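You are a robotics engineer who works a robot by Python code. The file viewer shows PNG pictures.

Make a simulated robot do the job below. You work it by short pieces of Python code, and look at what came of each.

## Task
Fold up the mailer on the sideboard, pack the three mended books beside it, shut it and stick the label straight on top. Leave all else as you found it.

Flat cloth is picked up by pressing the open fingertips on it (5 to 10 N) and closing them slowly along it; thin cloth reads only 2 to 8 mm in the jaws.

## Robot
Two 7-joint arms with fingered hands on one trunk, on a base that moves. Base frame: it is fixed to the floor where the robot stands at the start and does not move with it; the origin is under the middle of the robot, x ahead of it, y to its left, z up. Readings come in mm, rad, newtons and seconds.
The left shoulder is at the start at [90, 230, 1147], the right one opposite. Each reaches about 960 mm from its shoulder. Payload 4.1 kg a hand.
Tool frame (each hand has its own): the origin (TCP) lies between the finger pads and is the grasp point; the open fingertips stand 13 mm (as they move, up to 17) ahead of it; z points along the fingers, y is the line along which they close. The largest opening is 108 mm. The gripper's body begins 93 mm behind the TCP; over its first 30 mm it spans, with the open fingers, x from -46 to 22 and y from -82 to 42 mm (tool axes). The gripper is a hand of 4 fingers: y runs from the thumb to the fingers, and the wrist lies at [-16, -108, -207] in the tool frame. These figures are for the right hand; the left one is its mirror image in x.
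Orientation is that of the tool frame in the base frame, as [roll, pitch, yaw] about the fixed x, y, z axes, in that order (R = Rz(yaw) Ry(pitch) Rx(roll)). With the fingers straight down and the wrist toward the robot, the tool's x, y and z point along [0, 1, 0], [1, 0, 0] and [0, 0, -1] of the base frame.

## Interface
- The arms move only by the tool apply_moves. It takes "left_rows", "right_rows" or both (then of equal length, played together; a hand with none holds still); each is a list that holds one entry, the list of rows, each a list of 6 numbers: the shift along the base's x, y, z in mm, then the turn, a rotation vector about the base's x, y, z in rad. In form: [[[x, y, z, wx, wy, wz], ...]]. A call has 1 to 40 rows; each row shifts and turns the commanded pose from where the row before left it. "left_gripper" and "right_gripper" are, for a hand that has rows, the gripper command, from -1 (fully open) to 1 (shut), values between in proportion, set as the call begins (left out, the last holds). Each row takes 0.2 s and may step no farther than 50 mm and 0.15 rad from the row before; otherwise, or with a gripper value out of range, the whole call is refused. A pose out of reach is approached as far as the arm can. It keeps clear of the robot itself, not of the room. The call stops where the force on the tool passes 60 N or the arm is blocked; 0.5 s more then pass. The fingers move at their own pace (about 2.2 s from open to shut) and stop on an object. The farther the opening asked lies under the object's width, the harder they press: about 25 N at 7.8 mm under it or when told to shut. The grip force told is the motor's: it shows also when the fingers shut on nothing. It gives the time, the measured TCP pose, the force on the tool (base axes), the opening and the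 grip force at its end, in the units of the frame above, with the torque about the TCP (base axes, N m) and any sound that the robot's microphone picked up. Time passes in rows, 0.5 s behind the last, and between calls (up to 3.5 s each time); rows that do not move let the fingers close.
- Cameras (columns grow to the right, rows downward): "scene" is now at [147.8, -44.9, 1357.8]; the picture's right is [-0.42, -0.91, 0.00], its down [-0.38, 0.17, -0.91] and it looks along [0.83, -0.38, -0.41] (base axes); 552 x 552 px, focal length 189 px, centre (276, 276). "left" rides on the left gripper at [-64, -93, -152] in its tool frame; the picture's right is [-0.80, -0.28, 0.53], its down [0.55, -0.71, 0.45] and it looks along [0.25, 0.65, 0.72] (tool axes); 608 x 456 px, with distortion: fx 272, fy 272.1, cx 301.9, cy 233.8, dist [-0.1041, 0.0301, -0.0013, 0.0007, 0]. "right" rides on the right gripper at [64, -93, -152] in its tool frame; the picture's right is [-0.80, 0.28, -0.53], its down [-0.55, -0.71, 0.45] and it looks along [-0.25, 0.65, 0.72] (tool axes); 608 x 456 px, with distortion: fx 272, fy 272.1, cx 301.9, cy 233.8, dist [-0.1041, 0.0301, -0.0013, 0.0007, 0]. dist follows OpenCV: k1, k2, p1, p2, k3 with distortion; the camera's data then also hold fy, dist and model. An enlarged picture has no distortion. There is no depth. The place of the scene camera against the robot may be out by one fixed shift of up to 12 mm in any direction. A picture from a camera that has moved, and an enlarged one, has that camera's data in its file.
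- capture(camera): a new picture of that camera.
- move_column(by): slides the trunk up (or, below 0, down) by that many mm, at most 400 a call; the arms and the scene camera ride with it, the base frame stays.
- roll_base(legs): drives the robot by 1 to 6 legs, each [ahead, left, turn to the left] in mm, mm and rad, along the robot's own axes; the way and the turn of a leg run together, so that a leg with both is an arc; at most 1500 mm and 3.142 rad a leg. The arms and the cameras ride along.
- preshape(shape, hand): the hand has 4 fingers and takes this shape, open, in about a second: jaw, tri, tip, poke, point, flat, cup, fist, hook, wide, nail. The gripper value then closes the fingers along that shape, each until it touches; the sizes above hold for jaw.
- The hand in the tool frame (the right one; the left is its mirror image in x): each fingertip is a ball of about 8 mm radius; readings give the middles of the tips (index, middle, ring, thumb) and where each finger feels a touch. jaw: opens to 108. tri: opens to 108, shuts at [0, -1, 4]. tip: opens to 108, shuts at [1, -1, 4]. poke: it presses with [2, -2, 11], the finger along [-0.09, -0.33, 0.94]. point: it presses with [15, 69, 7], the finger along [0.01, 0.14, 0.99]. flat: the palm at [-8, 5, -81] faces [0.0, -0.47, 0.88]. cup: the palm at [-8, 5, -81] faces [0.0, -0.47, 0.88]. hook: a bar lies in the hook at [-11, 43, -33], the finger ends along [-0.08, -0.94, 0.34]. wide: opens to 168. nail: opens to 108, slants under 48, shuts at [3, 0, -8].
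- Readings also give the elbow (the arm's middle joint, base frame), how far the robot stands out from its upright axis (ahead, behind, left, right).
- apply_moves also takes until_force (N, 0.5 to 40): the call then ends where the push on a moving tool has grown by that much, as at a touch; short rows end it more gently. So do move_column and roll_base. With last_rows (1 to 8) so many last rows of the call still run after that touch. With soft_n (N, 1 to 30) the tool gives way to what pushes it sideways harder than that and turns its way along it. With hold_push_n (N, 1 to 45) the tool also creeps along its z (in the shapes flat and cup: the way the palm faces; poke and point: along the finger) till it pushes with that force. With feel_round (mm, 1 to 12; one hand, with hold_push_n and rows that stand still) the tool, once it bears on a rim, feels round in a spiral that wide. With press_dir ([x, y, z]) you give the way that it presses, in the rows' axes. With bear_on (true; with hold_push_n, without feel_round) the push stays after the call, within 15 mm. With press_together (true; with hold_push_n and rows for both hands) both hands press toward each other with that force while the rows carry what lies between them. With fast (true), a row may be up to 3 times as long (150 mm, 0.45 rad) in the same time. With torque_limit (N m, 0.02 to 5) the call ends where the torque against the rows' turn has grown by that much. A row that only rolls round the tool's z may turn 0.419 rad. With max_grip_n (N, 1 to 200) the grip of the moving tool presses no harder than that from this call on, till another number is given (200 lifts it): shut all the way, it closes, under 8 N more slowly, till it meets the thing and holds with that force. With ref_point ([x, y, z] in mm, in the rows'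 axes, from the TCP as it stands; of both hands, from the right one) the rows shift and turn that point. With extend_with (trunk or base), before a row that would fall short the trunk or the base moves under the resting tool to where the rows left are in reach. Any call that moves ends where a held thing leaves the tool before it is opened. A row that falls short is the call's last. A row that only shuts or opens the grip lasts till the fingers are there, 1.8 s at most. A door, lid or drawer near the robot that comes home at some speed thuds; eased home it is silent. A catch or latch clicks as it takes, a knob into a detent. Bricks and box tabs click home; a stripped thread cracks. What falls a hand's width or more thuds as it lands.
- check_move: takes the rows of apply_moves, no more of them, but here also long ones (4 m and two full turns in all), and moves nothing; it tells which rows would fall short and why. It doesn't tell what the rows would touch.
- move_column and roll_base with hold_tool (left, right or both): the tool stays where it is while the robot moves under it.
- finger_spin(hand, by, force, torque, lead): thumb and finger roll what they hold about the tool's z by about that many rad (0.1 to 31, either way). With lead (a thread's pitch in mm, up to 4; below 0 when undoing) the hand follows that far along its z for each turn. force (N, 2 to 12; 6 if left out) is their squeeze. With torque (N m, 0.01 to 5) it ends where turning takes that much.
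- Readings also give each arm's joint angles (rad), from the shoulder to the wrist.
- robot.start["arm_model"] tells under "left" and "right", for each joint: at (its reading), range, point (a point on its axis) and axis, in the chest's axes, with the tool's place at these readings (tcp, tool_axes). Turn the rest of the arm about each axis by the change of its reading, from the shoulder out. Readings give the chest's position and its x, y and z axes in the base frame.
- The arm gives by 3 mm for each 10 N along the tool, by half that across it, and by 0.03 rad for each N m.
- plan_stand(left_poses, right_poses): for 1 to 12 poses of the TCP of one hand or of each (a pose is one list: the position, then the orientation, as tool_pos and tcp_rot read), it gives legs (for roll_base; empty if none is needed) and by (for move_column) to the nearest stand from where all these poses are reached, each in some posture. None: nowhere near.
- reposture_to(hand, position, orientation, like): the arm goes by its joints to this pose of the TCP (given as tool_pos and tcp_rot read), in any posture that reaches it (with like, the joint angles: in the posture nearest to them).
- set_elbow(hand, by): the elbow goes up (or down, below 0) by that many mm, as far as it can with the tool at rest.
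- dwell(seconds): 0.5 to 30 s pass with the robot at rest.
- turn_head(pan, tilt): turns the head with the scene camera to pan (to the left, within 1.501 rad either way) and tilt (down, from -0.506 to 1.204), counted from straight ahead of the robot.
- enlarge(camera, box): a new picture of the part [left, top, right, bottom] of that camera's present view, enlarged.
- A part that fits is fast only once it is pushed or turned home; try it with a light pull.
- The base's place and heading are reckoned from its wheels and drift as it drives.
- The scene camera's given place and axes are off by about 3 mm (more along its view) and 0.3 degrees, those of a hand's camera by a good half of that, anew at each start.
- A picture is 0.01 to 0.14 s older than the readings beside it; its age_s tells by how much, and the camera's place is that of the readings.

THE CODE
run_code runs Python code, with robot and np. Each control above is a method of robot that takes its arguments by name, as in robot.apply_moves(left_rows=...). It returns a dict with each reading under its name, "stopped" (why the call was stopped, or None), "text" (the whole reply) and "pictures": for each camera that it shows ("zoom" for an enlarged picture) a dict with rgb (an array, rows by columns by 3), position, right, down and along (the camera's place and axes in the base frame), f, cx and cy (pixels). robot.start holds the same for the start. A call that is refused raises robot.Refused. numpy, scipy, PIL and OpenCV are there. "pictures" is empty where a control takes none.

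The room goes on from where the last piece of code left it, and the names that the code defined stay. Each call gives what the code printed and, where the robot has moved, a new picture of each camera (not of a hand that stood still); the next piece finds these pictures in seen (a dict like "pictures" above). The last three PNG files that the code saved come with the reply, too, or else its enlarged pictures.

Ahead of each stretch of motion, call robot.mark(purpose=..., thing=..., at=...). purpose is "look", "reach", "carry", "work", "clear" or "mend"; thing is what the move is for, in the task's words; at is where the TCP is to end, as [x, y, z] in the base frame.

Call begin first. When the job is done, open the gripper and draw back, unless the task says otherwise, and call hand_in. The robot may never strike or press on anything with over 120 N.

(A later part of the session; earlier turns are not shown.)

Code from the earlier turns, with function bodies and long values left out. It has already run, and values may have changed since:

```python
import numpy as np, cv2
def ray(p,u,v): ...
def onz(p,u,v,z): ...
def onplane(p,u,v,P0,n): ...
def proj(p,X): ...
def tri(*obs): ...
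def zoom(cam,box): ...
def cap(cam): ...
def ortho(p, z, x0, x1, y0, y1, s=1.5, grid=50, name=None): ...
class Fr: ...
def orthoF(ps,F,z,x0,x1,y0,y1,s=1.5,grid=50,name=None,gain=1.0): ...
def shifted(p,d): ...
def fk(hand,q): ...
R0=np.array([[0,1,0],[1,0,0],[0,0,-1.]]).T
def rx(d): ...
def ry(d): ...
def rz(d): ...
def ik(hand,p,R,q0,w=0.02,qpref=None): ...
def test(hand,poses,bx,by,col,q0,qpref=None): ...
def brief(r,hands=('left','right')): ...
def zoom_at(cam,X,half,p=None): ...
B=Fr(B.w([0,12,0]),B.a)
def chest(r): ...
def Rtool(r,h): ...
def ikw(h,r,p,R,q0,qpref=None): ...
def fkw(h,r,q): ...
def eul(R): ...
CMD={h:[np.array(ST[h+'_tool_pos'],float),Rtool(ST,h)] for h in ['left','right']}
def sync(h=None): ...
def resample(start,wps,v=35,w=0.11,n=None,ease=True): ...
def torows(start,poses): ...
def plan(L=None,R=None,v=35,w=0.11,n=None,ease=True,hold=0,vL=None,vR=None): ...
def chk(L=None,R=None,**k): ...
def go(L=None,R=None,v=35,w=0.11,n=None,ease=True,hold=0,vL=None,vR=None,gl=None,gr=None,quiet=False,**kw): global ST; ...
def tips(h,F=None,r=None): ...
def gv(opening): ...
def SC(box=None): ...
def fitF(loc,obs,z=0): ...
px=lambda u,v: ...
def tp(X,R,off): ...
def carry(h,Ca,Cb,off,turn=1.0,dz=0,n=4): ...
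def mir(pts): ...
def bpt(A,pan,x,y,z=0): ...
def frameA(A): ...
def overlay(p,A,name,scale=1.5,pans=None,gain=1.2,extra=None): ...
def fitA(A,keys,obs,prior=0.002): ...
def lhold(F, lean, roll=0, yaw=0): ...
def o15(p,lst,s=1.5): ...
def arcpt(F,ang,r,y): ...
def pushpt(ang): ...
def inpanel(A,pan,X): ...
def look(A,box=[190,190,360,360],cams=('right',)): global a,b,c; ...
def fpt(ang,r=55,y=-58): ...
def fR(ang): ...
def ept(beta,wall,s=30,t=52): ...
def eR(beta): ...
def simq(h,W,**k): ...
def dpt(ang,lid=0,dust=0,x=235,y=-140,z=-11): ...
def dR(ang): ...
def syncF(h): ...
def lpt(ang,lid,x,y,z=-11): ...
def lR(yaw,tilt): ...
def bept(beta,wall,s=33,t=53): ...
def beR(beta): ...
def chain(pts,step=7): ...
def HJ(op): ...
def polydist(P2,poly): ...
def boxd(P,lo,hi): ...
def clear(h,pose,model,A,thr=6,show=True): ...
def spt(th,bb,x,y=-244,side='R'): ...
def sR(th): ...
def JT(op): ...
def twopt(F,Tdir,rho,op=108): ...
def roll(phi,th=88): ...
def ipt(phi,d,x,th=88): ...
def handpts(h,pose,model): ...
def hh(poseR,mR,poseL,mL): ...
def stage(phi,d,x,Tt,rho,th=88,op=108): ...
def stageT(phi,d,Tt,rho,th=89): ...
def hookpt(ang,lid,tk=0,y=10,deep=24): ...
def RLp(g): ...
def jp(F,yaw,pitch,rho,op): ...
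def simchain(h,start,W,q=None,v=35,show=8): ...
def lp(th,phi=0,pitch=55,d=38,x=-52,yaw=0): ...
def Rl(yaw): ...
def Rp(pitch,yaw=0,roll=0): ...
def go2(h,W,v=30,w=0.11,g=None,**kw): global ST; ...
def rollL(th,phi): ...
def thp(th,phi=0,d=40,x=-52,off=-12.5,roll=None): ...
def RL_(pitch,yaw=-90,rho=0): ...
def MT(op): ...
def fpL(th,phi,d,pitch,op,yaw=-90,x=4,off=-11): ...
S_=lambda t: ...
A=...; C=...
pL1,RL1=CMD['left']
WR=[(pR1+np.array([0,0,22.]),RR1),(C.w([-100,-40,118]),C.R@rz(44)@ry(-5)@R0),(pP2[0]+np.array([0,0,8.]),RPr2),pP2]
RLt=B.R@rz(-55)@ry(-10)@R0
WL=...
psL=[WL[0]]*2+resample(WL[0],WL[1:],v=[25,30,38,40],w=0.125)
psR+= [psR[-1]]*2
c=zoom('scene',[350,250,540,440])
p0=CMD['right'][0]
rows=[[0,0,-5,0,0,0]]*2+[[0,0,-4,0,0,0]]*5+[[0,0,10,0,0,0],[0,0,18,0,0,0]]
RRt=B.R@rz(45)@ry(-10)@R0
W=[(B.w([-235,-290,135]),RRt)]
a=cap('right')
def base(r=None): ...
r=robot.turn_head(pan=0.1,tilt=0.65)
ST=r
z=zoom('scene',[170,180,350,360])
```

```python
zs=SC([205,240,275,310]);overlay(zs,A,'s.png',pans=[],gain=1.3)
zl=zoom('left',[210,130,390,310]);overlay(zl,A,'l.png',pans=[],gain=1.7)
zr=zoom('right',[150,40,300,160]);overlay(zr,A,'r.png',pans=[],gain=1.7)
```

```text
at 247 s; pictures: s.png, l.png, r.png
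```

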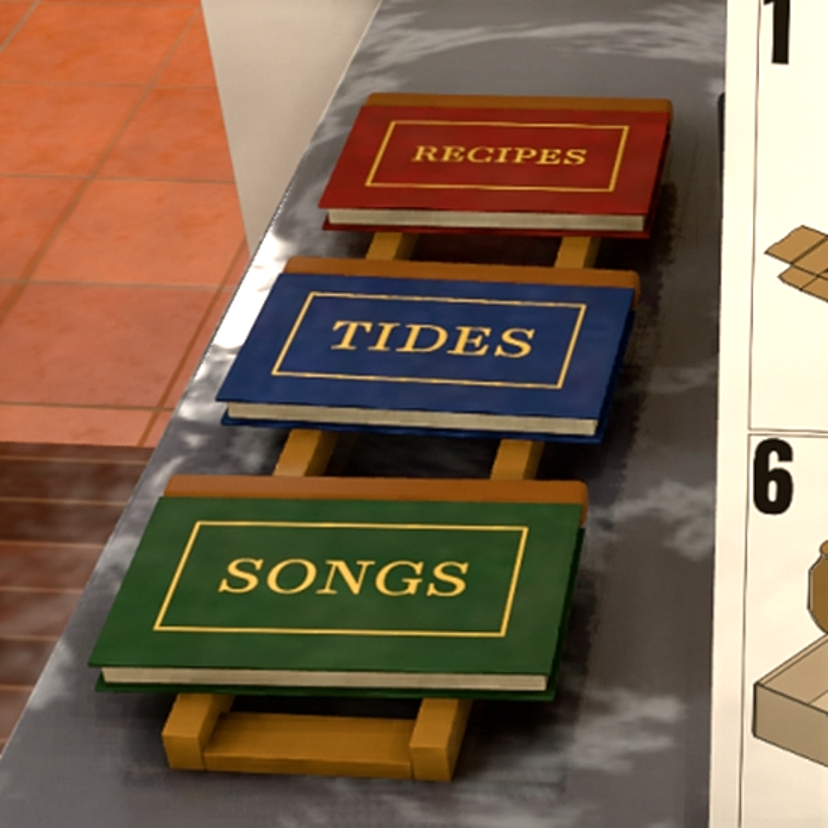

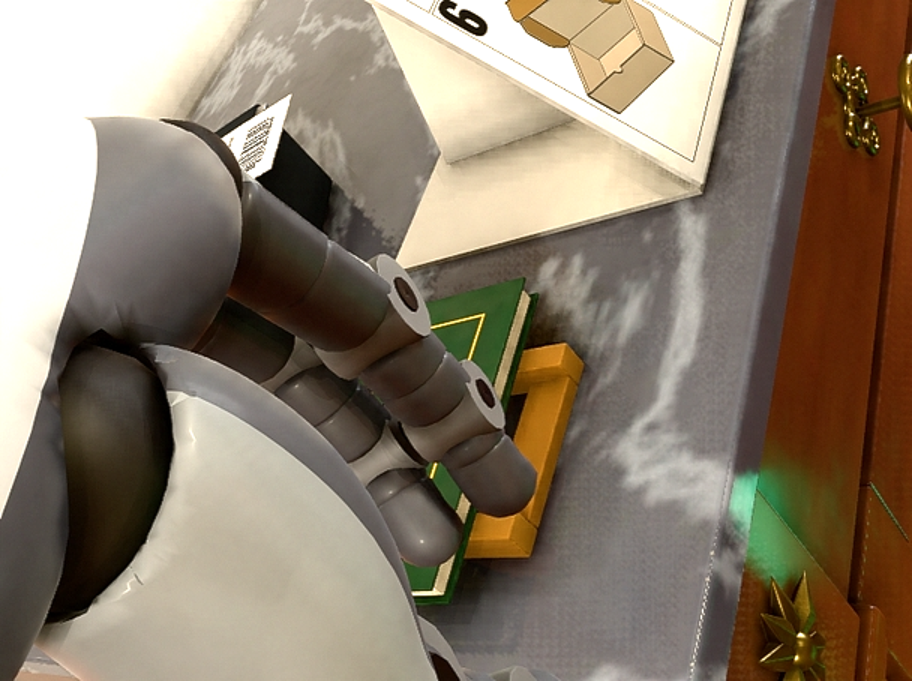

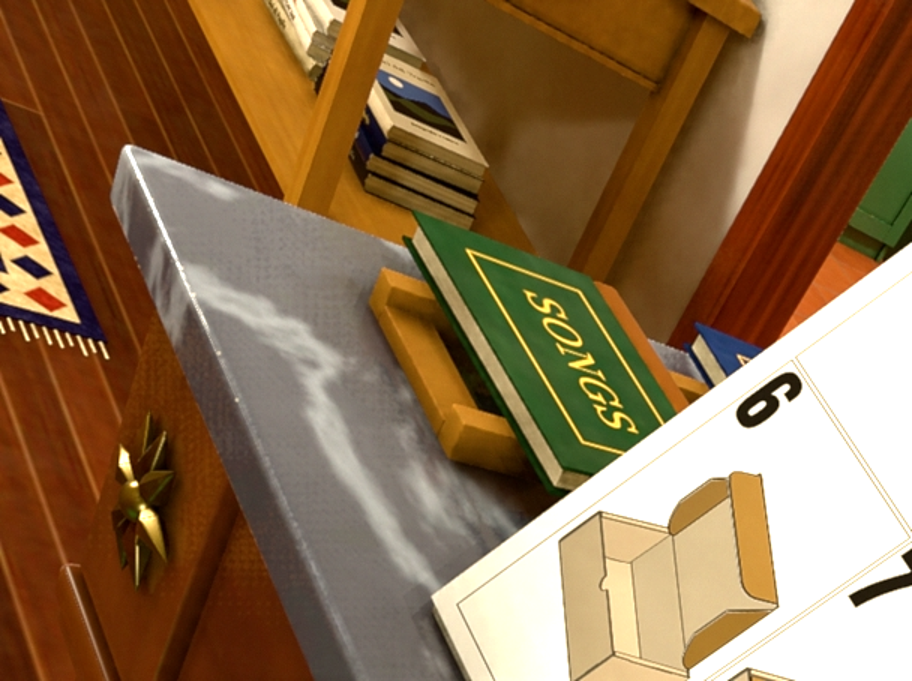

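```python
def T3(*obs):
    M=np.zeros((3,3));v=np.zeros(3);rs=[]
    for p,u,w in obs:
        o,d=ray(p,u/1.5,w/1.5);d=d/np.linalg.norm(d);P=np.eye(3)-np.outer(d,d);M+=P;v+=P@o;rs.append((P,o))
    X=np.linalg.solve(M,v);return X,[round(float(np.linalg.norm(P@(X-o))),1) for P,o in rs]
for n,o in [('FRt',[(zs,551,674),(zl,526,277),(zr,563,471)]),('FRt hands',[(zl,526,277),(zr,563,471)]),('FLt',[(zs,88,666),(zr,413,211)]),('FRb',[(zs,556,701),(zl,539,293)]),('FLb',[(zs,94,691),(zl,450,603),(zr,402,237)]),('FLb hands',[(zl,450,603),(zr,402,237)]),('BLt',[(zs,161,497),(zr,592,280)]),('blueFLt',[(zs,215,400),(zr,694,322)]),('rackFRb',[(zs,452,781),(zl,585,364),(zr,449,459)]),('rackFLb',[(zs,168,770),(zl,529,557),(zr,369,304)]),('signFL',[(zl,705,190),(zr,431,598)])]:
    X,e=T3(*o);print(n,B.l(X).round(1),e)
```

```text
FRt [-82.6 768.4  23.3] [0.8, 1.1, 1.6]
FRt hands [-82.7 767.8  23. ] [1.3, 1.3]
FLt [-92.5 919.3  22.5] [0.5, 0.5]
FRb [-82.3 768.1  12.6] [0.6, 0.6]
FLb [-93.2 918.2  12.6] [0.8, 1.3, 1.3]
FLb hands [-93.1 917.6  12.4] [1.2, 1.2]
BLt [ -5.4 925.3  21.8] [0.6, 0.6]
blueFLt [ 50.8 923.9  22.8] [0.9, 0.9]
rackFRb [-106.1  798.6   -4.1] [0.3, 0.8, 1.1]
rackFLb [-109.1  890.7   -4.4] [1.1, 1.8, 1.5]
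signFL [-144.3  710.8   -1. ] [0.3, 0.3]
at 247 s; pictures: none, as the robot has not moved
```

```python
def P(p,u,v,z): return B.l(onz(p,u/1.5,v/1.5,1014+z))
BK={}
for n,pts in {'green':[(88,666),(551,674),(585,482),(169,476)],'blue':[(215,400),(598,419),(637,271),(289,257)],'red':[(318,207),(647,215),(671,99),(368,93)]}.items():
    Q=np.array([P(zs,u,v,23) for u,v in pts]);BK[n]=Q
    d=Q[0]-Q[1];print(n,Q[:,:2].round(1).tolist(),'L',np.linalg.norm(d).round(1),np.linalg.norm(Q[3]-Q[2]).round(1),'W',np.linalg.norm(Q[2]-Q[1]).round(1),np.linalg.norm(Q[3]-Q[0]).round(1),'yaw',np.degrees(np.arctan2(-d[0],d[1])).round(1),'c',Q.mean(0).round(1))
for u,v in [(163,733),(200,737),(413,747),(448,750),(370,245),(400,246),(560,250),(590,251)]: print('rail',P(zs,u,v,11).round(1))
# sign outline from the scene picture and the left camera
zS=SC([255,220,405,330]);overlay(zS,A,'s.png',pans=[],gain=1.1)
zl2=zoom('left',[170,0,410,200]);overlay(zl2,A,'l.png',pans=[],gain=1.1)
zl3=zoom('left',[228,145,278,195]);overlay(zl3,A,'r.png',pans=[],gain=1.3)
```

```text
green [[-92.3, 919.2], [-81.5, 769.2], [17.0, 776.7], [6.0, 926.0]] L 150.4 149.7 W 98.8 98.5 yaw 4.1 c [-37.7 847.8  23. ]
blue [[52.0, 924.0], [54.3, 778.9], [154.0, 781.2], [150.4, 925.0]] L 145.2 143.8 W 99.7 98.4 yaw 0.9 c [102.7 852.3  23. ]
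red [[189.4, 924.1], [196.7, 784.2], [296.2, 789.8], [288.3, 929.0]] L 140.0 139.5 W 99.7 99.0 yaw 3.0 c [242.6 856.8  23. ]
rail [-108.1  891.    11. ]
rail [-108.7  878.6   11. ]
rail [-106.4  809.7   11. ]
rail [-106.6  798.3   11. ]
rail [180.7 900.7  11. ]
rail [181.1 887.9  11. ]
rail [184.6 820.   11. ]
rail [185.1 807.2  11. ]
at 247 s; pictures: s.png, l.png, r.png
```

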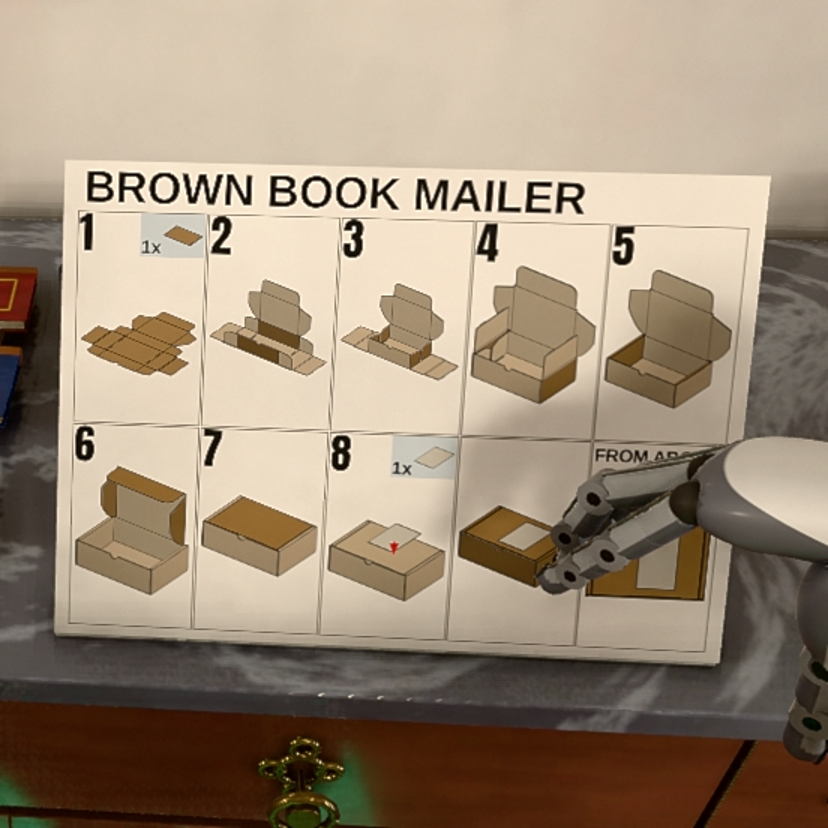

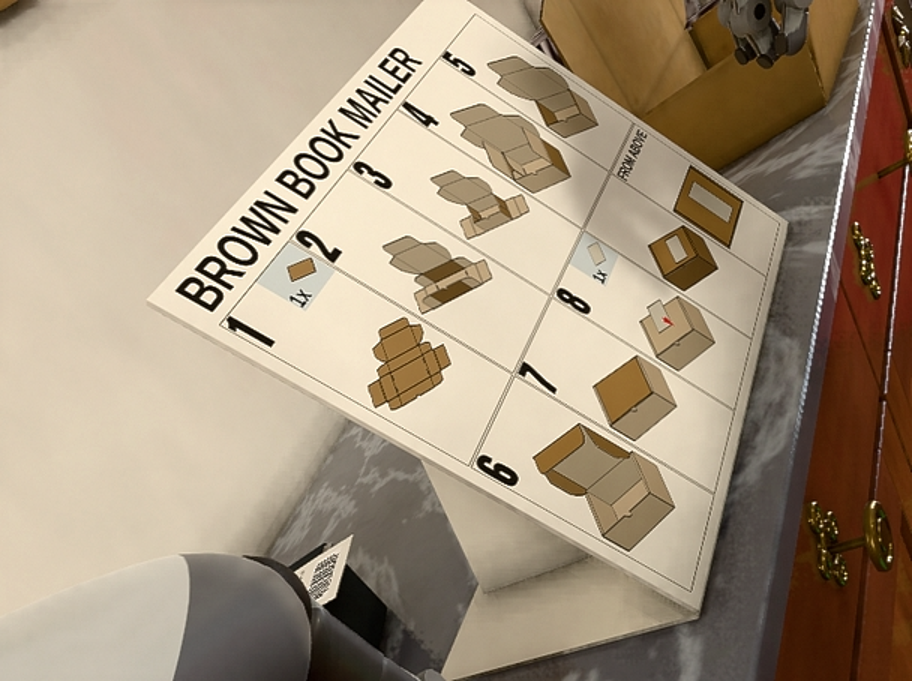

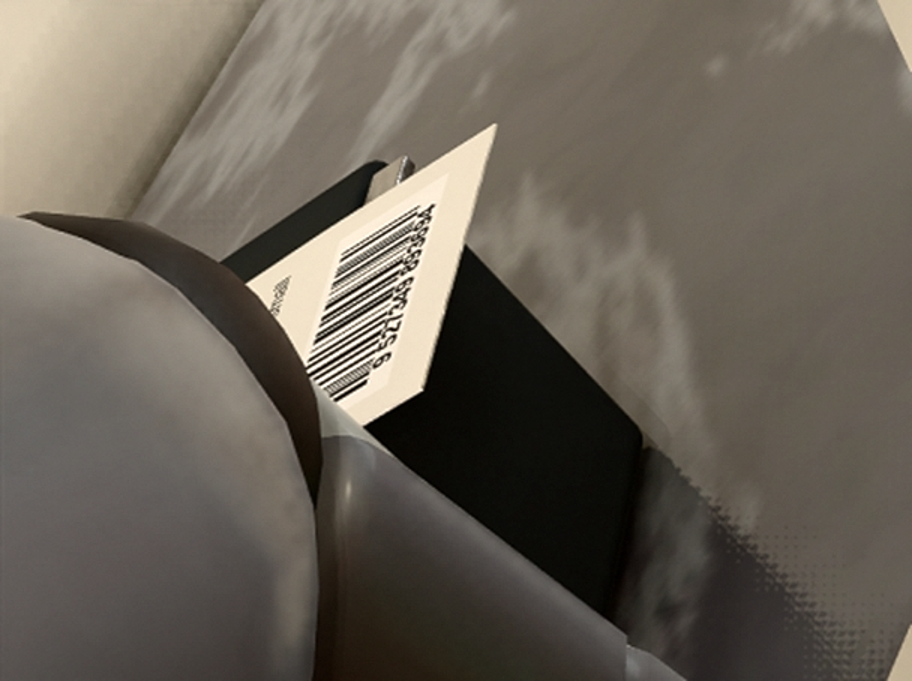

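```python
for n,o in [('topL',[(zS,65,160),(zl2,146,299)]),('footL',[(zS,55,634),(zl2,699,614)]),('footR',[(zS,720,662),(zl2,787,222)])]:
    X,e=T3(*o);print(n,B.l(X).round(1),e)
print('topR',P(zS,771,177,255).round(),'disp',P(zl3,645,435,-4).round(),P(zl2,389,607,-4).round())
def bookpose(n,h,dz=0,dx=2):
    Q=BK[n];c_=Q.mean(0);d=(Q[0]-Q[1])+(Q[3]-Q[2]);yaw=np.degrees(np.arctan2(-d[0],d[1]))
    R=B.R@rz(yaw)@R0
    return (B.w([c_[0],c_[1],21.5+dz])+B.R@rz(yaw)@np.array([dx,8 if h=='right' else -8,0]),R)
gR=bookpose('green','right');gL=bookpose('blue','left',dx=0)
up=lambda p,z:(p[0]+np.array([0,0,z]),p[1])
WR=[(B.w([-225,560,140]),B.R@rz(28)@ry(-6)@R0),(B.w([-190,770,130]),B.R@rz(10)@R0),(B.w([-90,845,105]),gR[1]),up(gR,55)]
q=simchain('right',CMD['right'],WR+[gR],show=8);chk(R=WR+[gR])
WL=[(B.w([-120,930,140]),B.R@rz(-25)@ry(-4)@R0),(B.w([50,860,110]),gL[1]),up(gL,55)]
q=simchain('left',CMD['left'],WL+[gL],show=8);chk(L=WL+[gL])
```

```text
topL [  5.3 715.3 261.9] [0.3, 0.3]
footL [-143.3  709.5   -0.7] [0.5, 0.5]
footR [-127.6  286.7    1.3] [0.1, 0.1]
topR [ 39. 285. 255.] disp [161. 606.  -4.] [160. 605.  -4.]
[1.66, 1.59, -1.91, 2.49, 0.76, -0.45, 0.98] 0.0 elb [-467.   81.  431.] wr [-274.  341.  322.]
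[1.84, 1.34, -2.07, 2.49, 0.5, -0.63, 1.49] 0.0 elb [-392.  134.  462.] wr [-276.  426.  328.]
[1.88, 1.1, -1.99, 2.47, 0.58, -0.86, 1.73] 0.0 elb [-326.  204.  474.] wr [-277.  511.  334.]
[1.93, 0.86, -1.93, 2.37, 0.73, -0.99, 1.89] 0.0 elb [-282.  286.  485.] wr [-267.  593.  335.]
[1.97, 0.65, -1.87, 2.22, 0.9, -1.05, 1.97] 0.0 elb [-260.  368.  490.] wr [-255.  674.  336.]
[2.01, 0.45, -1.81, 2.01, 1.09, -1.1, 1.99] 0.0 elb [-254.  447.  486.] wr [-242.  756.  337.]
[1.98, 0.3, -1.8, 1.74, 1.18, -1.09, 1.91] 0.0 elb [-251.  498.  461.] wr [-198.  810.  326.]
[1.94, 0.14, -1.8, 1.41, 1.27, -1.07, 1.77] 0.0 elb [-253.  550.  423.] wr [-145.  857.  313.]
[1.84, 0.0, -1.82, 1.07, 1.32, -1.0, 1.56] 0.0 elb [-257.  584.  369.] wr [-88. 871. 280.]
[1.77, -0.04, -1.87, 1.02, 1.26, -0.95, 1.6] 0.0 elb [-257.  591.  335.] wr [-88. 871. 228.]
[1.77, -0.04, -1.87, 1.02, 1.26, -0.95, 1.6] 0.0 elb [-257.  591.  335.] wr [-88. 871. 228.]
19 rows; every row is in reach
right fingertips at the last pose, as now bent (base frame): [[461.0, 605.0, 1032.0], [469.0, 589.0, 1032.0], [476.0, 573.0, 1035.0], [355.0, 544.0, 1034.0]]
[0.82, 1.75, -0.83, 2.19, 1.98, -0.64, -0.34] 0.0 elb [-541. 1263.  387.] wr [-231. 1126.  327.]
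[0.85, 1.69, -0.86, 2.2, 1.75, -0.65, -0.07] 0.0 elb [-523. 1262.  374.] wr [-220. 1107.  329.]
[0.88, 1.63, -0.88, 2.2, 1.54, -0.7, 0.18] 0.0 elb [-503. 1259.  360.] wr [-207. 1087.  332.]
[0.91, 1.56, -0.89, 2.18, 1.38, -0.77, 0.38] 0.0 elb [-481. 1254.  344.] wr [-193. 1067.  335.]
[0.95, 1.48, -0.91, 2.15, 1.26, -0.87, 0.55] 0.0 elb [-456. 1246.  330.] wr [-177. 1045.  338.]
[0.99, 1.39, -0.93, 2.09, 1.17, -0.96, 0.67] 0.0 elb [-426. 1232.  315.] wr [-154. 1024.  337.]
[1.04, 1.29, -0.96, 2.01, 1.1, -1.03, 0.75] 0.0 elb [-394. 1213.  301.] wr [-126. 1001.  333.]
[1.08, 1.19, -0.99, 1.91, 1.05, -1.1, 0.82] 0.0 elb [-363. 1191.  290.] wr [-96. 979. 329.]
[1.13, 1.09, -1.02, 1.8, 1.0, -1.15, 0.88] 0.0 elb [-335. 1165.  282.] wr [-66. 957. 325.]
[1.17, 0.99, -1.05, 1.68, 0.97, -1.19, 0.93] 0.0 elb [-309. 1136.  277.] wr [-35. 934. 321.]
[1.22, 0.9, -1.08, 1.53, 0.94, -1.21, 0.96] 0.0 elb [-285. 1103.  274.] wr [ -3. 912. 317.]
[1.24, 0.82, -1.1, 1.39, 0.94, -1.16, 0.91] 0.0 elb [-270. 1077.  266.] wr [ 25. 904. 299.]
[1.25, 0.74, -1.12, 1.24, 0.94, -1.1, 0.86] 0.0 elb [-257. 1050.  259.] wr [ 49. 897. 279.]
[1.21, 0.72, -1.14, 1.22, 0.91, -1.05, 0.88] 0.0 elb [-259. 1047.  241.] wr [ 49. 897. 245.]
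[1.19, 0.7, -1.15, 1.2, 0.89, -1.03, 0.88] 0.0 elb [-260. 1045.  232.] wr [ 49. 897. 229.]
[1.19, 0.7, -1.15, 1.2, 0.89, -1.03, 0.88] 0.0 elb [-260. 1045.  232.] wr [ 49. 897. 229.]
15 rows; every row is in reach
left fingertips at the last pose, as now bent (base frame): [[571.0, 606.0, 1030.0], [565.0, 624.0, 1030.0], [560.0, 641.0, 1035.0], [524.0, 600.0, 1031.0]]
at 247 s; pictures: scene
```

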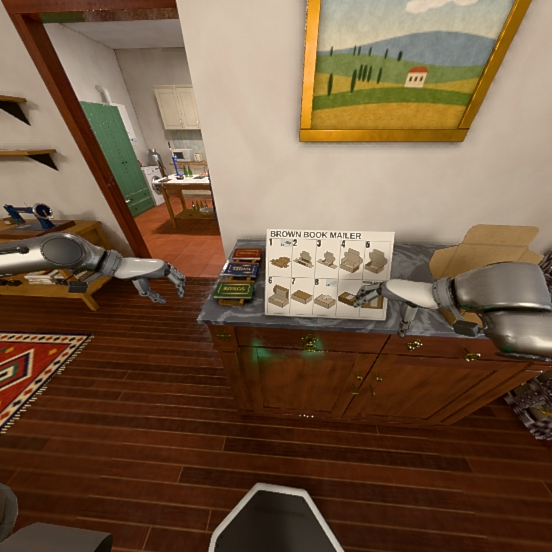

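```python
robot.mark(purpose='reach',thing='blue book TIDES',at=gL[0].tolist())
r=robot.preshape(shape='wide',hand='right');ST=r;sync()
WRa=[(B.w([-215,540,140]),B.R@rz(26)@ry(-6)@R0),(B.w([-200,620,138]),B.R@rz(18)@ry(-3)@R0)]
gw=lambda op:1-2*op/168
r=go(L=WL,R=WRa,v=38,w=0.12,gl=gw(119),gr=gw(119),max_grip_n=200)
print(tips('left',B),r['left_fingertips'])
def drawbooks(p,name,gain=1.4,ex=None):
    overlay(p,A,name,pans=[],gain=gain,extra=[B.w(q) for Q in BK.values() for q in Q]+(ex or []))
b=cap('left');drawbooks(b,'l.png')
```

```text
t 251.2 stopped: None
left pos [103.4 843.9  72.4] F [ 0.3  0.1 -0.6] open 115.2 grip 0.1 wide q [1.241, 0.752, -1.107, 1.276, 0.927, -1.117, 0.876] elb [-314. 1013.  259.]
right pos [-201.2  621.5  139.7] F [-0.8  0.2  0.4] open 118.3 grip 0.0 wide q [1.808, 0.84, -1.735, 2.335, 0.855, -1.166, 1.81] elb [-323.  245.  446.]
  > left joints allow a turn about the tool's z of: [1.047, -1.222]
  > right joints allow a turn about the tool's z of: [1.92, -0.873]
   err left [ 0.5 -0.4 -4.1] 0.2
   err right [-1.2  1.5  1.7] 0.3
[[166.3 837.7  69.3]
 [169.9 855.6  70. ]
 [171.1 873.4  74.4]
 [ 35.7 850.7  72.5]] [[-7.7, 62.8, 3.2], [10.2, 66.8, 2.5], [27.9, 68.4, -1.9], [8.3, -67.5, -0.2]]
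at 251 s; pictures: scene, right, left, l.png
```

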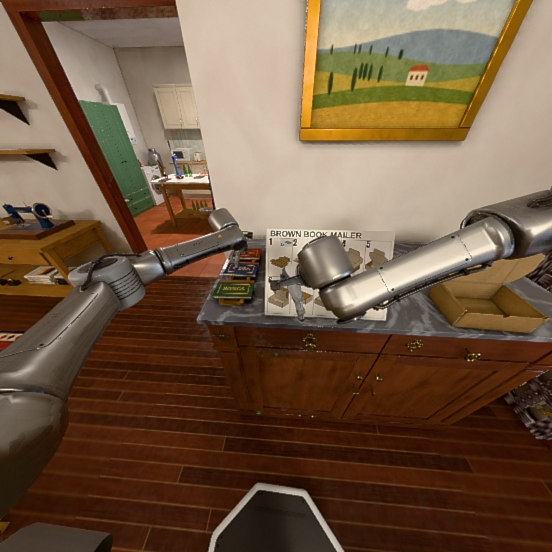

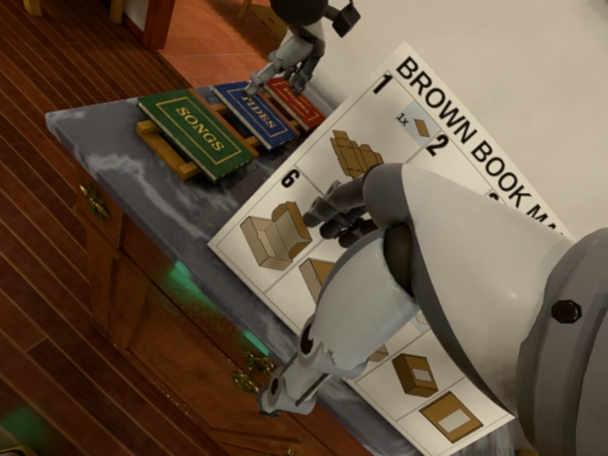

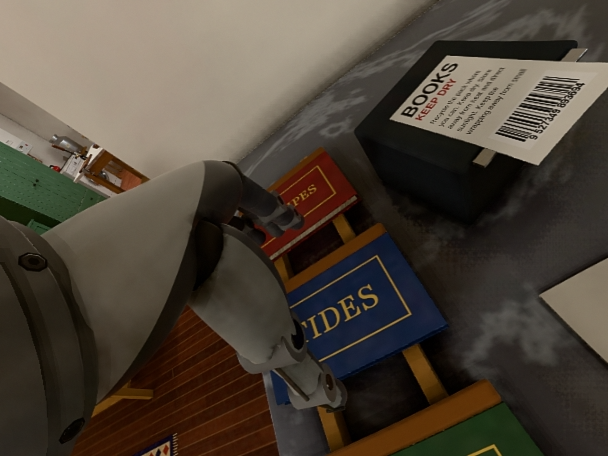

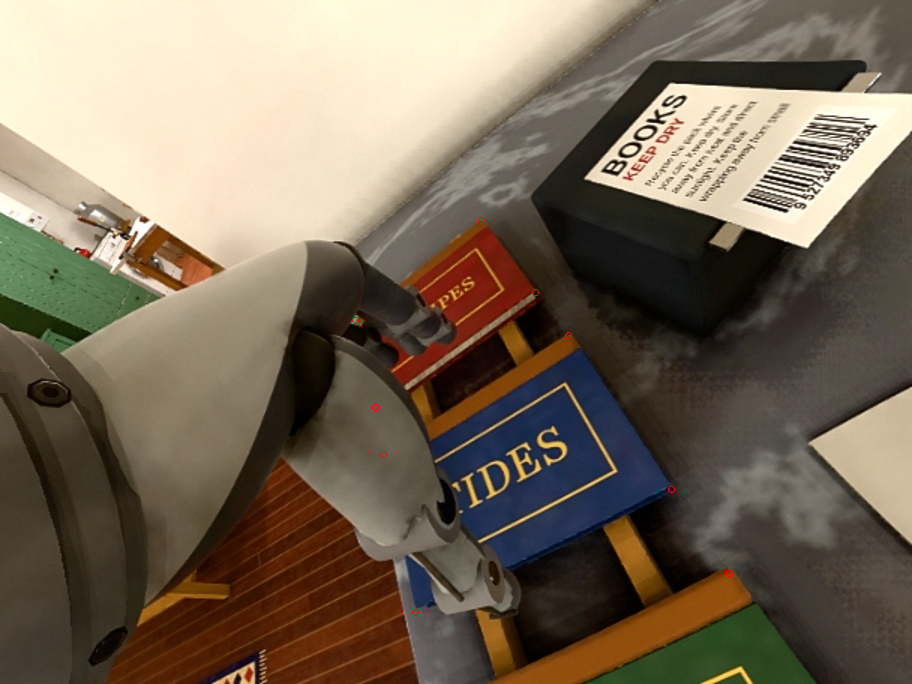

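```python
LP1=b;LZ1=zoom('left',[370,20,608,200])
p=(gL[0]+B.R@[1,0,3],gL[1])
robot.mark(purpose='reach',thing='blue book TIDES',at=gL[0].tolist())
r=go(L=[p],v=16)
print(tips('left',B),r.get('left_touch'))
if not r['stopped'] and abs(r['left_contact_force'][2])<3:
    r=go(L=[p],n=1,hold=3,gl=gw(70),max_grip_n=14)
    print(tips('left',B),r.get('left_touch'))
b=cap('left');LP2=b;drawbooks(b,'l.png');a=zoom('right',[130,20,330,190]);drawbooks(a,'r.png')
```

```text
t 253.3 stopped: None
left pos [104.6 845.4  23.7] F [-0.4 -0.5  0.2] open 115.2 grip 0.1 wide q [1.185, 0.717, -1.14, 1.229, 0.878, -1.037, 0.895] elb [-317. 1009.  238.]
  > left joints allow a turn about the tool's z of: [0.873, -1.222]
   err left [ 0.8  1.1 -0.8] 0.3
[[167.6 839.2  20.7]
 [171.2 857.1  21.5]
 [172.4 874.9  25.9]
 [ 36.9 852.2  23.7]] None
t 255.0 stopped: None
left pos [104.9 845.2  26.8] F [-2.  -0.2  2.3] open 99.5 grip 14.2 wide q [1.19, 0.716, -1.14, 1.222, 0.888, -1.042, 0.888] elb [-318. 1007.  237.]
  > left_touch: [[-8.5, 45.7, 5.1], [9.6, 46.8, 4.6], [27.3, 47.0, 0.1], [7.2, -54.5, 1.2]]
  > left joints allow a turn about the tool's z of: [0.873, -1.222]
   err left [1.  0.9 2.3] 0.4
[[155.9 838.4  21.2]
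 [156.7 856.6  22.7]
 [157.6 874.4  26.2]
 [ 45.2 850.5  25. ]] [[-8.5, 45.7, 5.1], [9.6, 46.8, 4.6], [27.3, 47.0, 0.1], [7.2, -54.5, 1.2]]
at 255 s; pictures: scene, left, l.png, r.png
```

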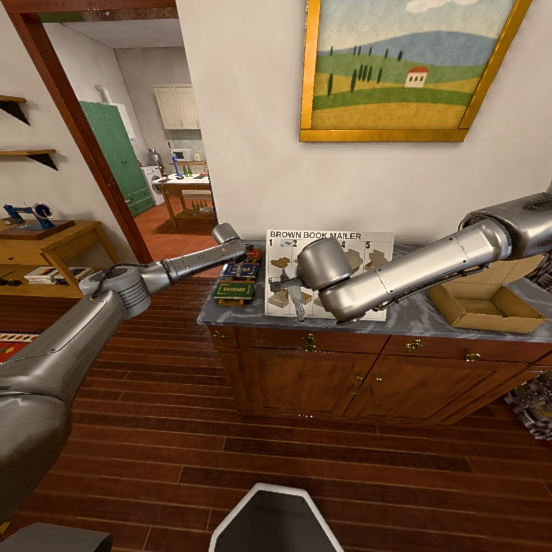

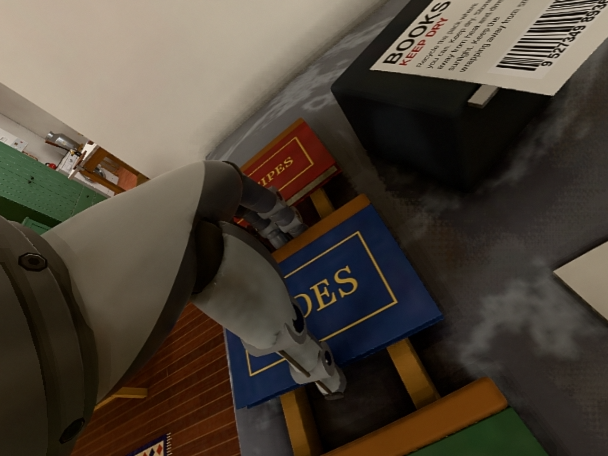

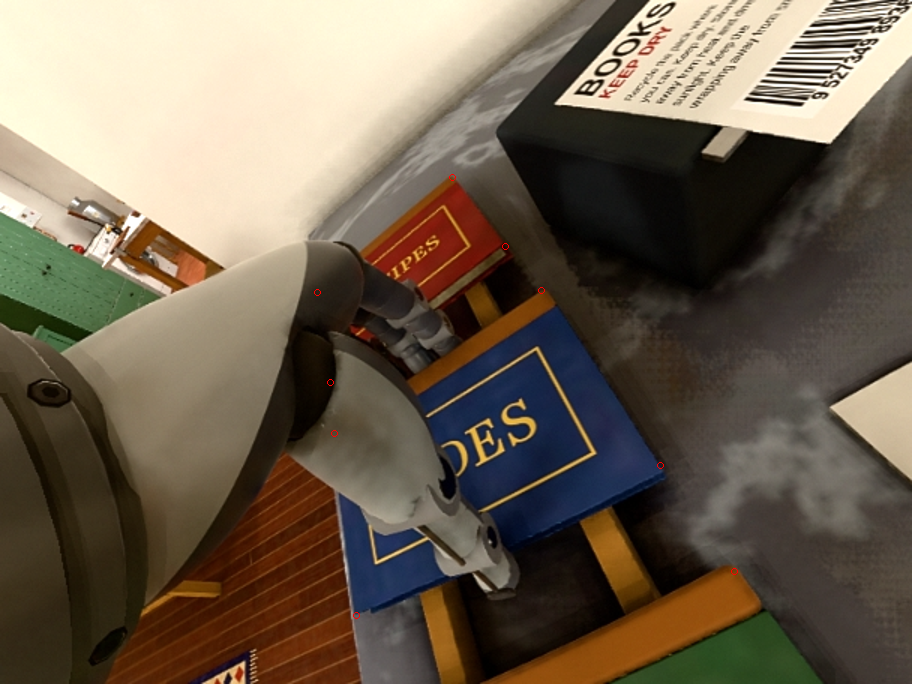

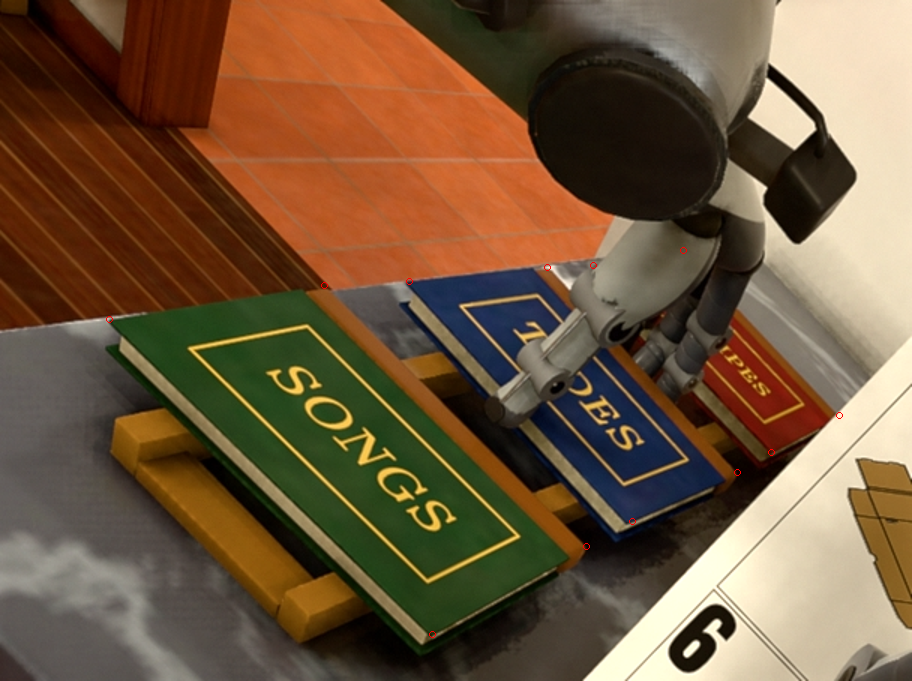

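```python
p=(gL[0]+B.R@[-0.5,0,-3.5],gL[1])
robot.mark(purpose='reach',thing='blue book TIDES',at=gL[0].tolist())
r=go(L=[p],n=3,gl=gw(111))
print(tips('left',B),r.get('left_touch'))
if not r['stopped']:
    r=go(L=[p],n=1,hold=2,gl=gw(70),max_grip_n=14)
    print(tips('left',B),r.get('left_touch'),r['left_fingertips'])
a=zoom('right',[200,60,310,160]);drawbooks(a,'r.png')
```

```text
t 256.3 stopped: None
left pos [103.2 844.8  17.6] F [-0.4 -0.6  0.2] open 110.3 grip 0.0 wide q [1.175, 0.716, -1.141, 1.232, 0.867, -1.031, 0.902] elb [-320. 1009.  233.]
  > left_touch: [[-8.8, 47.9, -7.4], -, -, -]
  > left joints allow a turn about the tool's z of: [0.873, -1.222]
   err left [ 0.8  0.6 -0.4] 0.2
[[161.5 837.1  13.1]
 [160.9 856.3  13.7]
 [160.6 873.9  17.9]
 [ 38.3 851.8  18. ]] [[-8.8, 47.9, -7.4], None, None, None]
t 257.6 stopped: None
left pos [102.4 844.6  18.7] F [-0.9  0.5  2.1] open 104.2 grip 13.8 wide q [1.176, 0.716, -1.141, 1.23, 0.871, -1.033, 0.901] elb [-317. 1008.  234.]
  > left_touch: [[-8.7, 47.0, -6.1], [9.5, 48.3, 4.1], [28.0, 47.6, 0.6], [6.0, -51.8, -5.8]]
  > left joints allow a turn about the tool's z of: [0.873, -1.222]
   err left [0.1 0.3 0.7] 0.2
[[158.6 837.9  13.8]
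 [155.2 855.9  15.1]
 [155.9 873.7  18.6]
 [ 42.  849.8  17.2]] [[-8.7, 47.0, -6.1], [9.5, 48.3, 4.1], [28.0, 47.6, 0.6], [6.0, -51.8, -5.8]] [[-7.9, 56.0, 4.9], [10.1, 53.0, 3.6], [27.9, 54.1, 0.2], [6.6, -60.3, 1.5]]
at 258 s; pictures: scene, left, r.png
```

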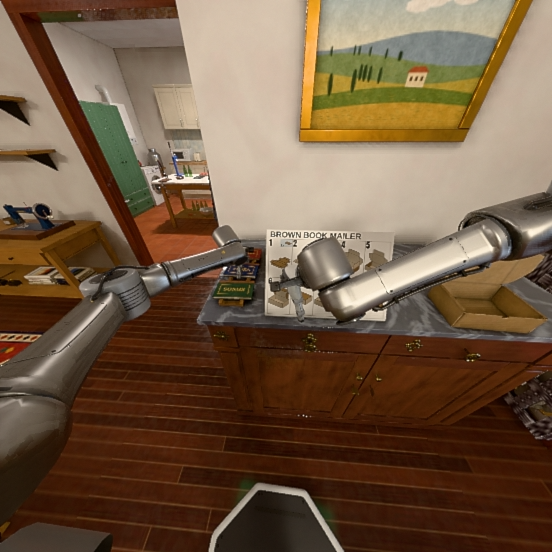

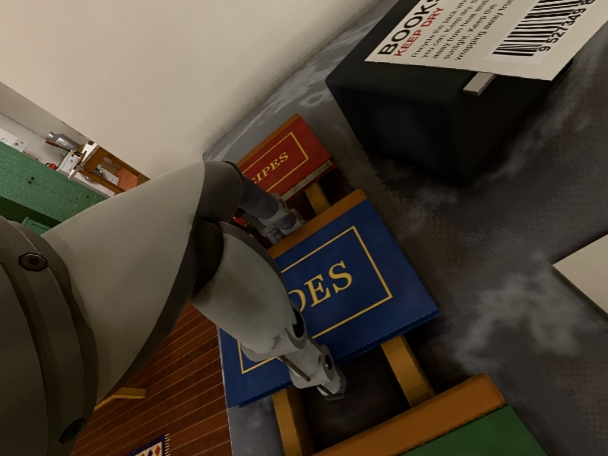

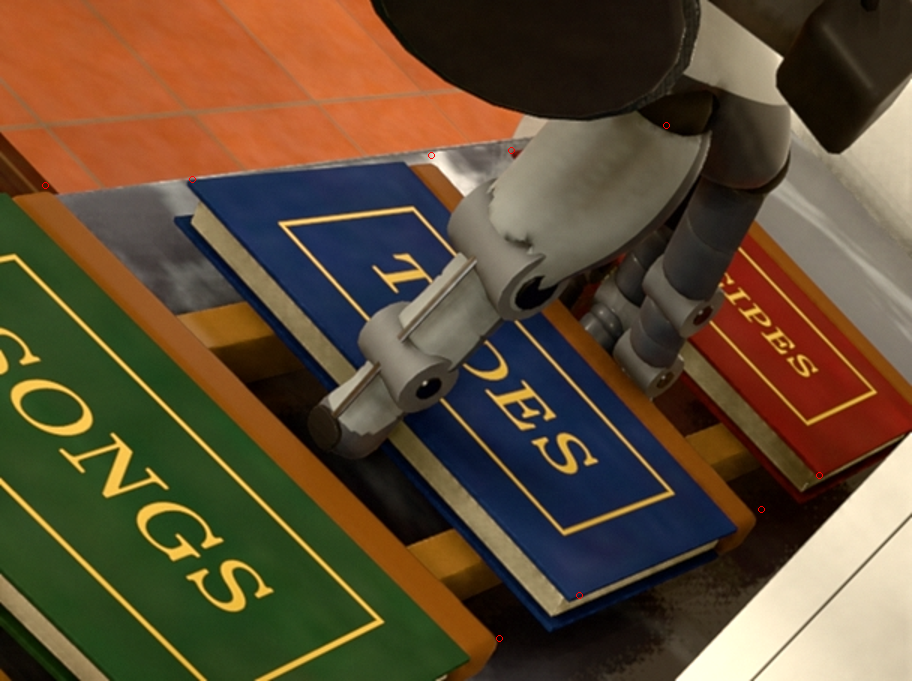

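```python
def withbook(m,L=150):
    pts=[[x,y,0,7] for x in np.linspace(-8-L/2+7,-8+L/2-7,8) for y in (-45,-15,15,41)]
    return {**m,'book':np.array(pts,float)}
def signd(h,pose,m):
    X,r_=handpts(h,pose,m);Q=B.l(X)
    o=np.array([-143.5,709.5,-1]);e1=np.array([-127.6,286.7,1.3])-o;e2=np.array([5.3,715.3,262])-o
    l1,l2=np.linalg.norm(e1),np.linalg.norm(e2);e1/=l1;e2/=l2
    u=np.clip((Q-o)@e1,0,l1);v=np.clip((Q-o)@e2,0,l2)
    return round(float((np.linalg.norm(Q-(o+u[:,None]*e1+v[:,None]*e2),axis=1)-r_).min()))
syncF('left');p0,R0L=CMD['left']
cL_=(B.w([-195,1090,150]),B.R@rz(-15)@R0)
WL=[(p0+[0,0,14],R0L),(p0+B.R@[-8,4,70],R0L),(B.w([10,930,130]),B.R@rz(-5)@R0),cL_]
gR=bookpose('green','right',dz=-2,dx=2.5)
WR=[(B.w([-180,770,128]),B.R@rz(9)@R0),(B.w([-85,848,100]),gR[1]),up(gR,45)]
psL=resample(CMD['left'],WL,v=[9,25,38,40]);psR=[tuple(CMD['right'])]*9+resample(CMD['right'],WR,v=[38,36,24])
psL+=[psL[-1]]*(len(psR)-len(psL))
print([(hh(a_,HJ(118),b_,withbook(HJ(104))),signd('right',a_,HJ(118)),signd('left',b_,withbook(HJ(104)))) for a_,b_ in zip(psR,psL)])
q=simchain('left',CMD['left'],WL,show=4)
```

```text
[(np.float64(169.0), 51, 53), (np.float64(170.0), 51, 50), (np.float64(171.0), 51, 46), (np.float64(175.0), 51, 43), (np.float64(180.0), 51, 60), (np.float64(190.0), 51, 94), (np.float64(206.0), 51, 132), (np.float64(226.0), 51, 161), (np.float64(244.0), 51, 182), (np.float64(251.0), 48, 200), (np.float64(229.0), 42, 221), (np.float64(204.0), 36, 245), (np.float64(183.0), 32, 273), (np.float64(171.0), 45, 302), (np.float64(169.0), 54, 318), (np.float64(156.0), 68, 318), (np.float64(147.0), 82, 318), (np.float64(126.0), 88, 318), (np.float64(116.0), 88, 318), (np.float64(108.0), 90, 318), (np.float64(105.0), 91, 318)]
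[1.2, 0.72, -1.14, 1.23, 0.89, -1.05, 0.89] 0.0 elb [-259. 1049.  238.] wr [ 48. 897. 241.]
[1.21, 0.89, -1.08, 1.47, 0.97, -1.15, 0.87] 0.0 elb [-283. 1104.  273.] wr [ 12. 933. 310.]
[1.13, 1.15, -1.0, 1.74, 1.08, -1.14, 0.8] 0.0 elb [-347. 1180.  296.] wr [ -54. 1006.  338.]
[1.0, 1.42, -0.94, 1.96, 1.19, -1.03, 0.72] 0.0 elb [-430. 1236.  326.] wr [-129. 1072.  346.]
[0.88, 1.71, -0.92, 2.1, 1.37, -0.84, 0.56] 0.0 elb [-523. 1262.  380.] wr [-203. 1139.  353.]
[0.83, 1.86, -0.93, 2.14, 1.5, -0.72, 0.43] 0.0 elb [-568. 1261.  414.] wr [-240. 1172.  357.]
at 258 s; pictures: none, as the robot has not moved
```

```python
def play(psL=None,psR=None,**kw):
    global ST
    rows={}
    if psL is not None: rows['left_rows']=[torows(CMD['left'],psL)]
    if psR is not None: rows['right_rows']=[torows(CMD['right'],psR)]
    r=robot.apply_moves(**rows,**kw);ST=r
    for h,ps in (('left',psL),('right',psR)):
        if ps is None: continue
        if r['stopped']: sync(h)
        else: CMD[h]=list(ps[-1])
    brief(r,[h for h,ps in (('left',psL),('right',psR)) if ps is not None]);return r
robot.mark(purpose='carry',thing='blue book TIDES',at=cL_[0].tolist())
r=play(psL,psR)
print(tips('right',B),r['right_fingertips'],r['left_touch'],(np.array(r['right_tool_pos'])-psR[-1][0])@B.R)
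a=cap('right');drawbooks(a,'r.png')
```

```text
t 263.0 stopped: None
left pos [-192.1 1090.9  150. ] F [ 0.3 -0.2 -1.6] open 100.4 grip 13.3 wide q [0.813, 1.852, -0.894, 2.135, 1.515, -0.74, 0.421] elb [-626. 1221.  411.]
right pos [-32.7 854.3  67.4] F [-0.1 -0.3 -0.8] open 118.3 grip 0.2 wide q [1.768, 0.023, -1.707, 1.08, 1.197, -1.084, 1.545] elb [-306.  530.  349.]
  > left_touch: [[-9.4, 47.1, -3.4], [10.4, 47.3, 4.3], [28.0, 47.8, -0.4], [5.2, -52.5, -6.1]]
  > left joints allow a turn about the tool's z of: [3.316, -2.443]
  > right joints allow a turn about the tool's z of: [0.524, -1.222]
[[ 32.7 868.   65.6]
 [ 34.7 849.6  66.2]
 [ 35.7 832.7  69.3]
 [-98.3 841.1  68.8]] [[8.9, 66.3, 1.8], [-9.6, 66.9, 1.2], [-26.5, 66.7, -1.9], [-8.4, -66.3, -1.4]] [[-9.4, 47.1, -3.4], [10.4, 47.3, 4.3], [28.0, 47.8, -0.4], [5.2, -52.5, -6.1]] [ 3.  -1.6  2.9]
at 263 s; pictures: scene, right, left, r.png
```

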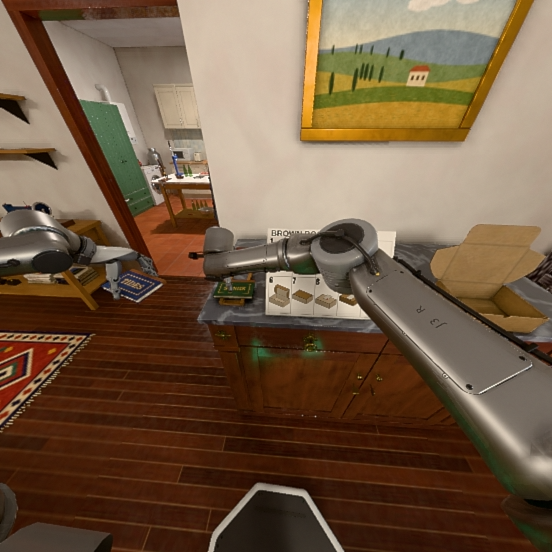

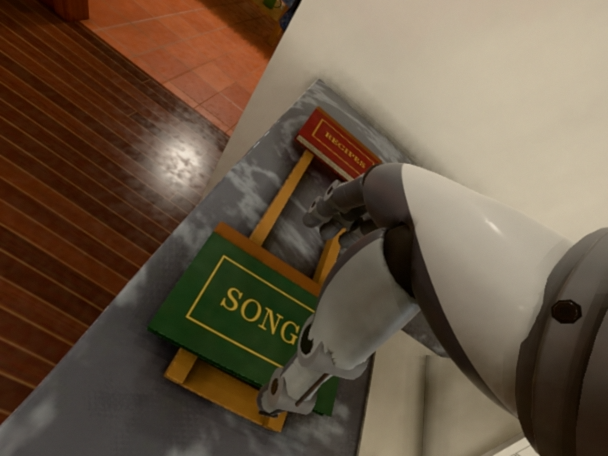

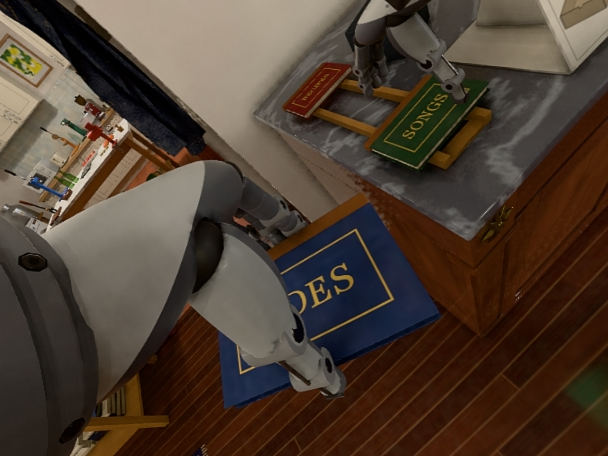

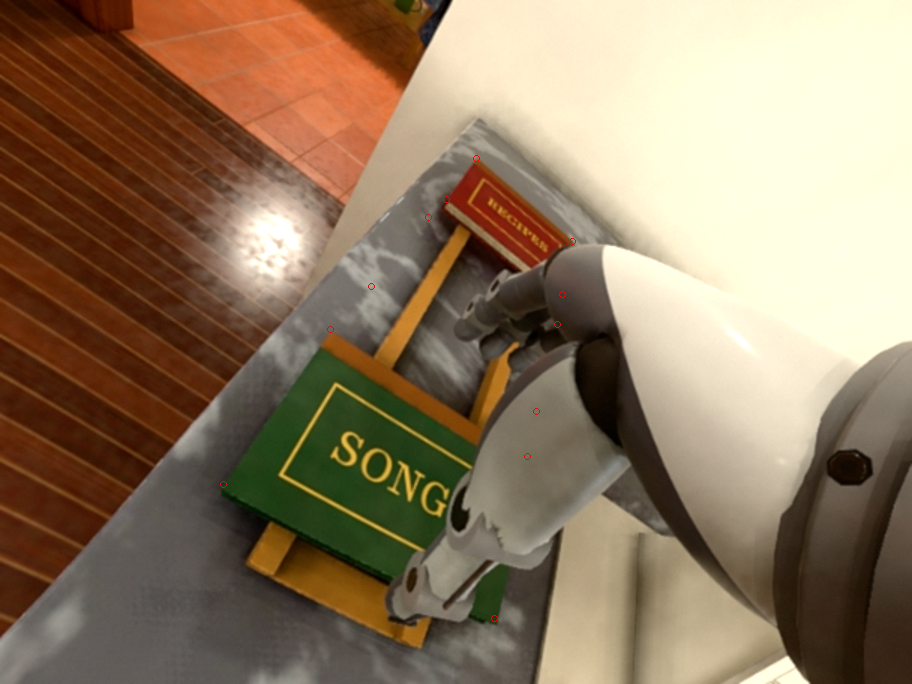

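```python
p=(B.w([-41,857,17.8]),gR[1])
robot.mark(purpose='reach',thing='green book SONGS',at=p[0].tolist())
r=go(R=[(B.w([-40.5,857,42]),gR[1]),p],v=[16,11])
print(tips('right',B),r.get('right_touch'))
if not r['stopped'] and abs(r['right_contact_force'][2])<5:
    dz=19.5-B.l(r['right_tool_pos'])[2]
    p=(p[0]+[0,0,np.clip(dz,-3,1)],p[1])
    r=go(R=[p],n=1,hold=3,gr=gw(70),max_grip_n=14)
    print(tips('right',B),r.get('right_touch'),r['right_fingertips'])
b=zoom('left',[350,40,510,190]);drawbooks(b,'l.png');a=cap('right');drawbooks(a,'r.png')
```

```text
t 264.7 stopped: None
right pos [-41.2 856.5  18.4] F [-0.8  0.3  0.2] open 118.3 grip 0.2 wide q [1.709, -0.016, -1.765, 1.066, 1.145, -1.042, 1.602] elb [-310.  539.  318.]
  > left_touch: [[-8.7, 46.8, -3.2], [10.9, 46.8, 3.8], [27.8, 46.6, 0.1], [5.8, -52.8, -6.1]]
  > right joints allow a turn about the tool's z of: [0.524, -1.222]
   err right [-0.2 -0.5  0.6] 0.3
[[  24.2  870.3   16.5]
 [  26.2  851.9   17.1]
 [  27.3  835.1   20.3]
 [-106.7  843.1   19.9]] None
t 266.8 stopped: None
right pos [-41.1 858.5  19.6] F [0.7 0.6 1.2] open 102.0 grip 14.2 wide q [1.712, -0.017, -1.759, 1.058, 1.157, -1.045, 1.59] elb [-305.  537.  322.]
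  > left_touch: [[-8.2, 47.3, -4.8], [10.4, 47.2, 3.8], [28.1, 47.1, 0.4], [6.3, -52.5, -6.0]]
  > right_touch: [[9.1, 47.8, -2.1], [-10.7, 48.7, 4.2], [-26.5, 48.3, 0.3], [-6.6, -52.0, -4.9]]
  > right joints allow a turn about the tool's z of: [0.524, -1.222]
   err right [-0.1  1.5  0.8] 0.6
[[ 10.9 871.7  14.2]
 [ 14.1 852.6  15.5]
 [ 15.4 836.2  19.5]
 [-99.2 847.4  17.5]] [[9.1, 47.8, -2.1], [-10.7, 48.7, 4.2], [-26.5, 48.3, 0.3], [-6.6, -52.0, -4.9]] [[9.2, 52.9, 4.9], [-10.1, 54.7, 3.7], [-26.6, 54.7, -0.2], [-6.7, -58.7, 2.6]]
at 267 s; pictures: scene, right, l.png, r.png
```

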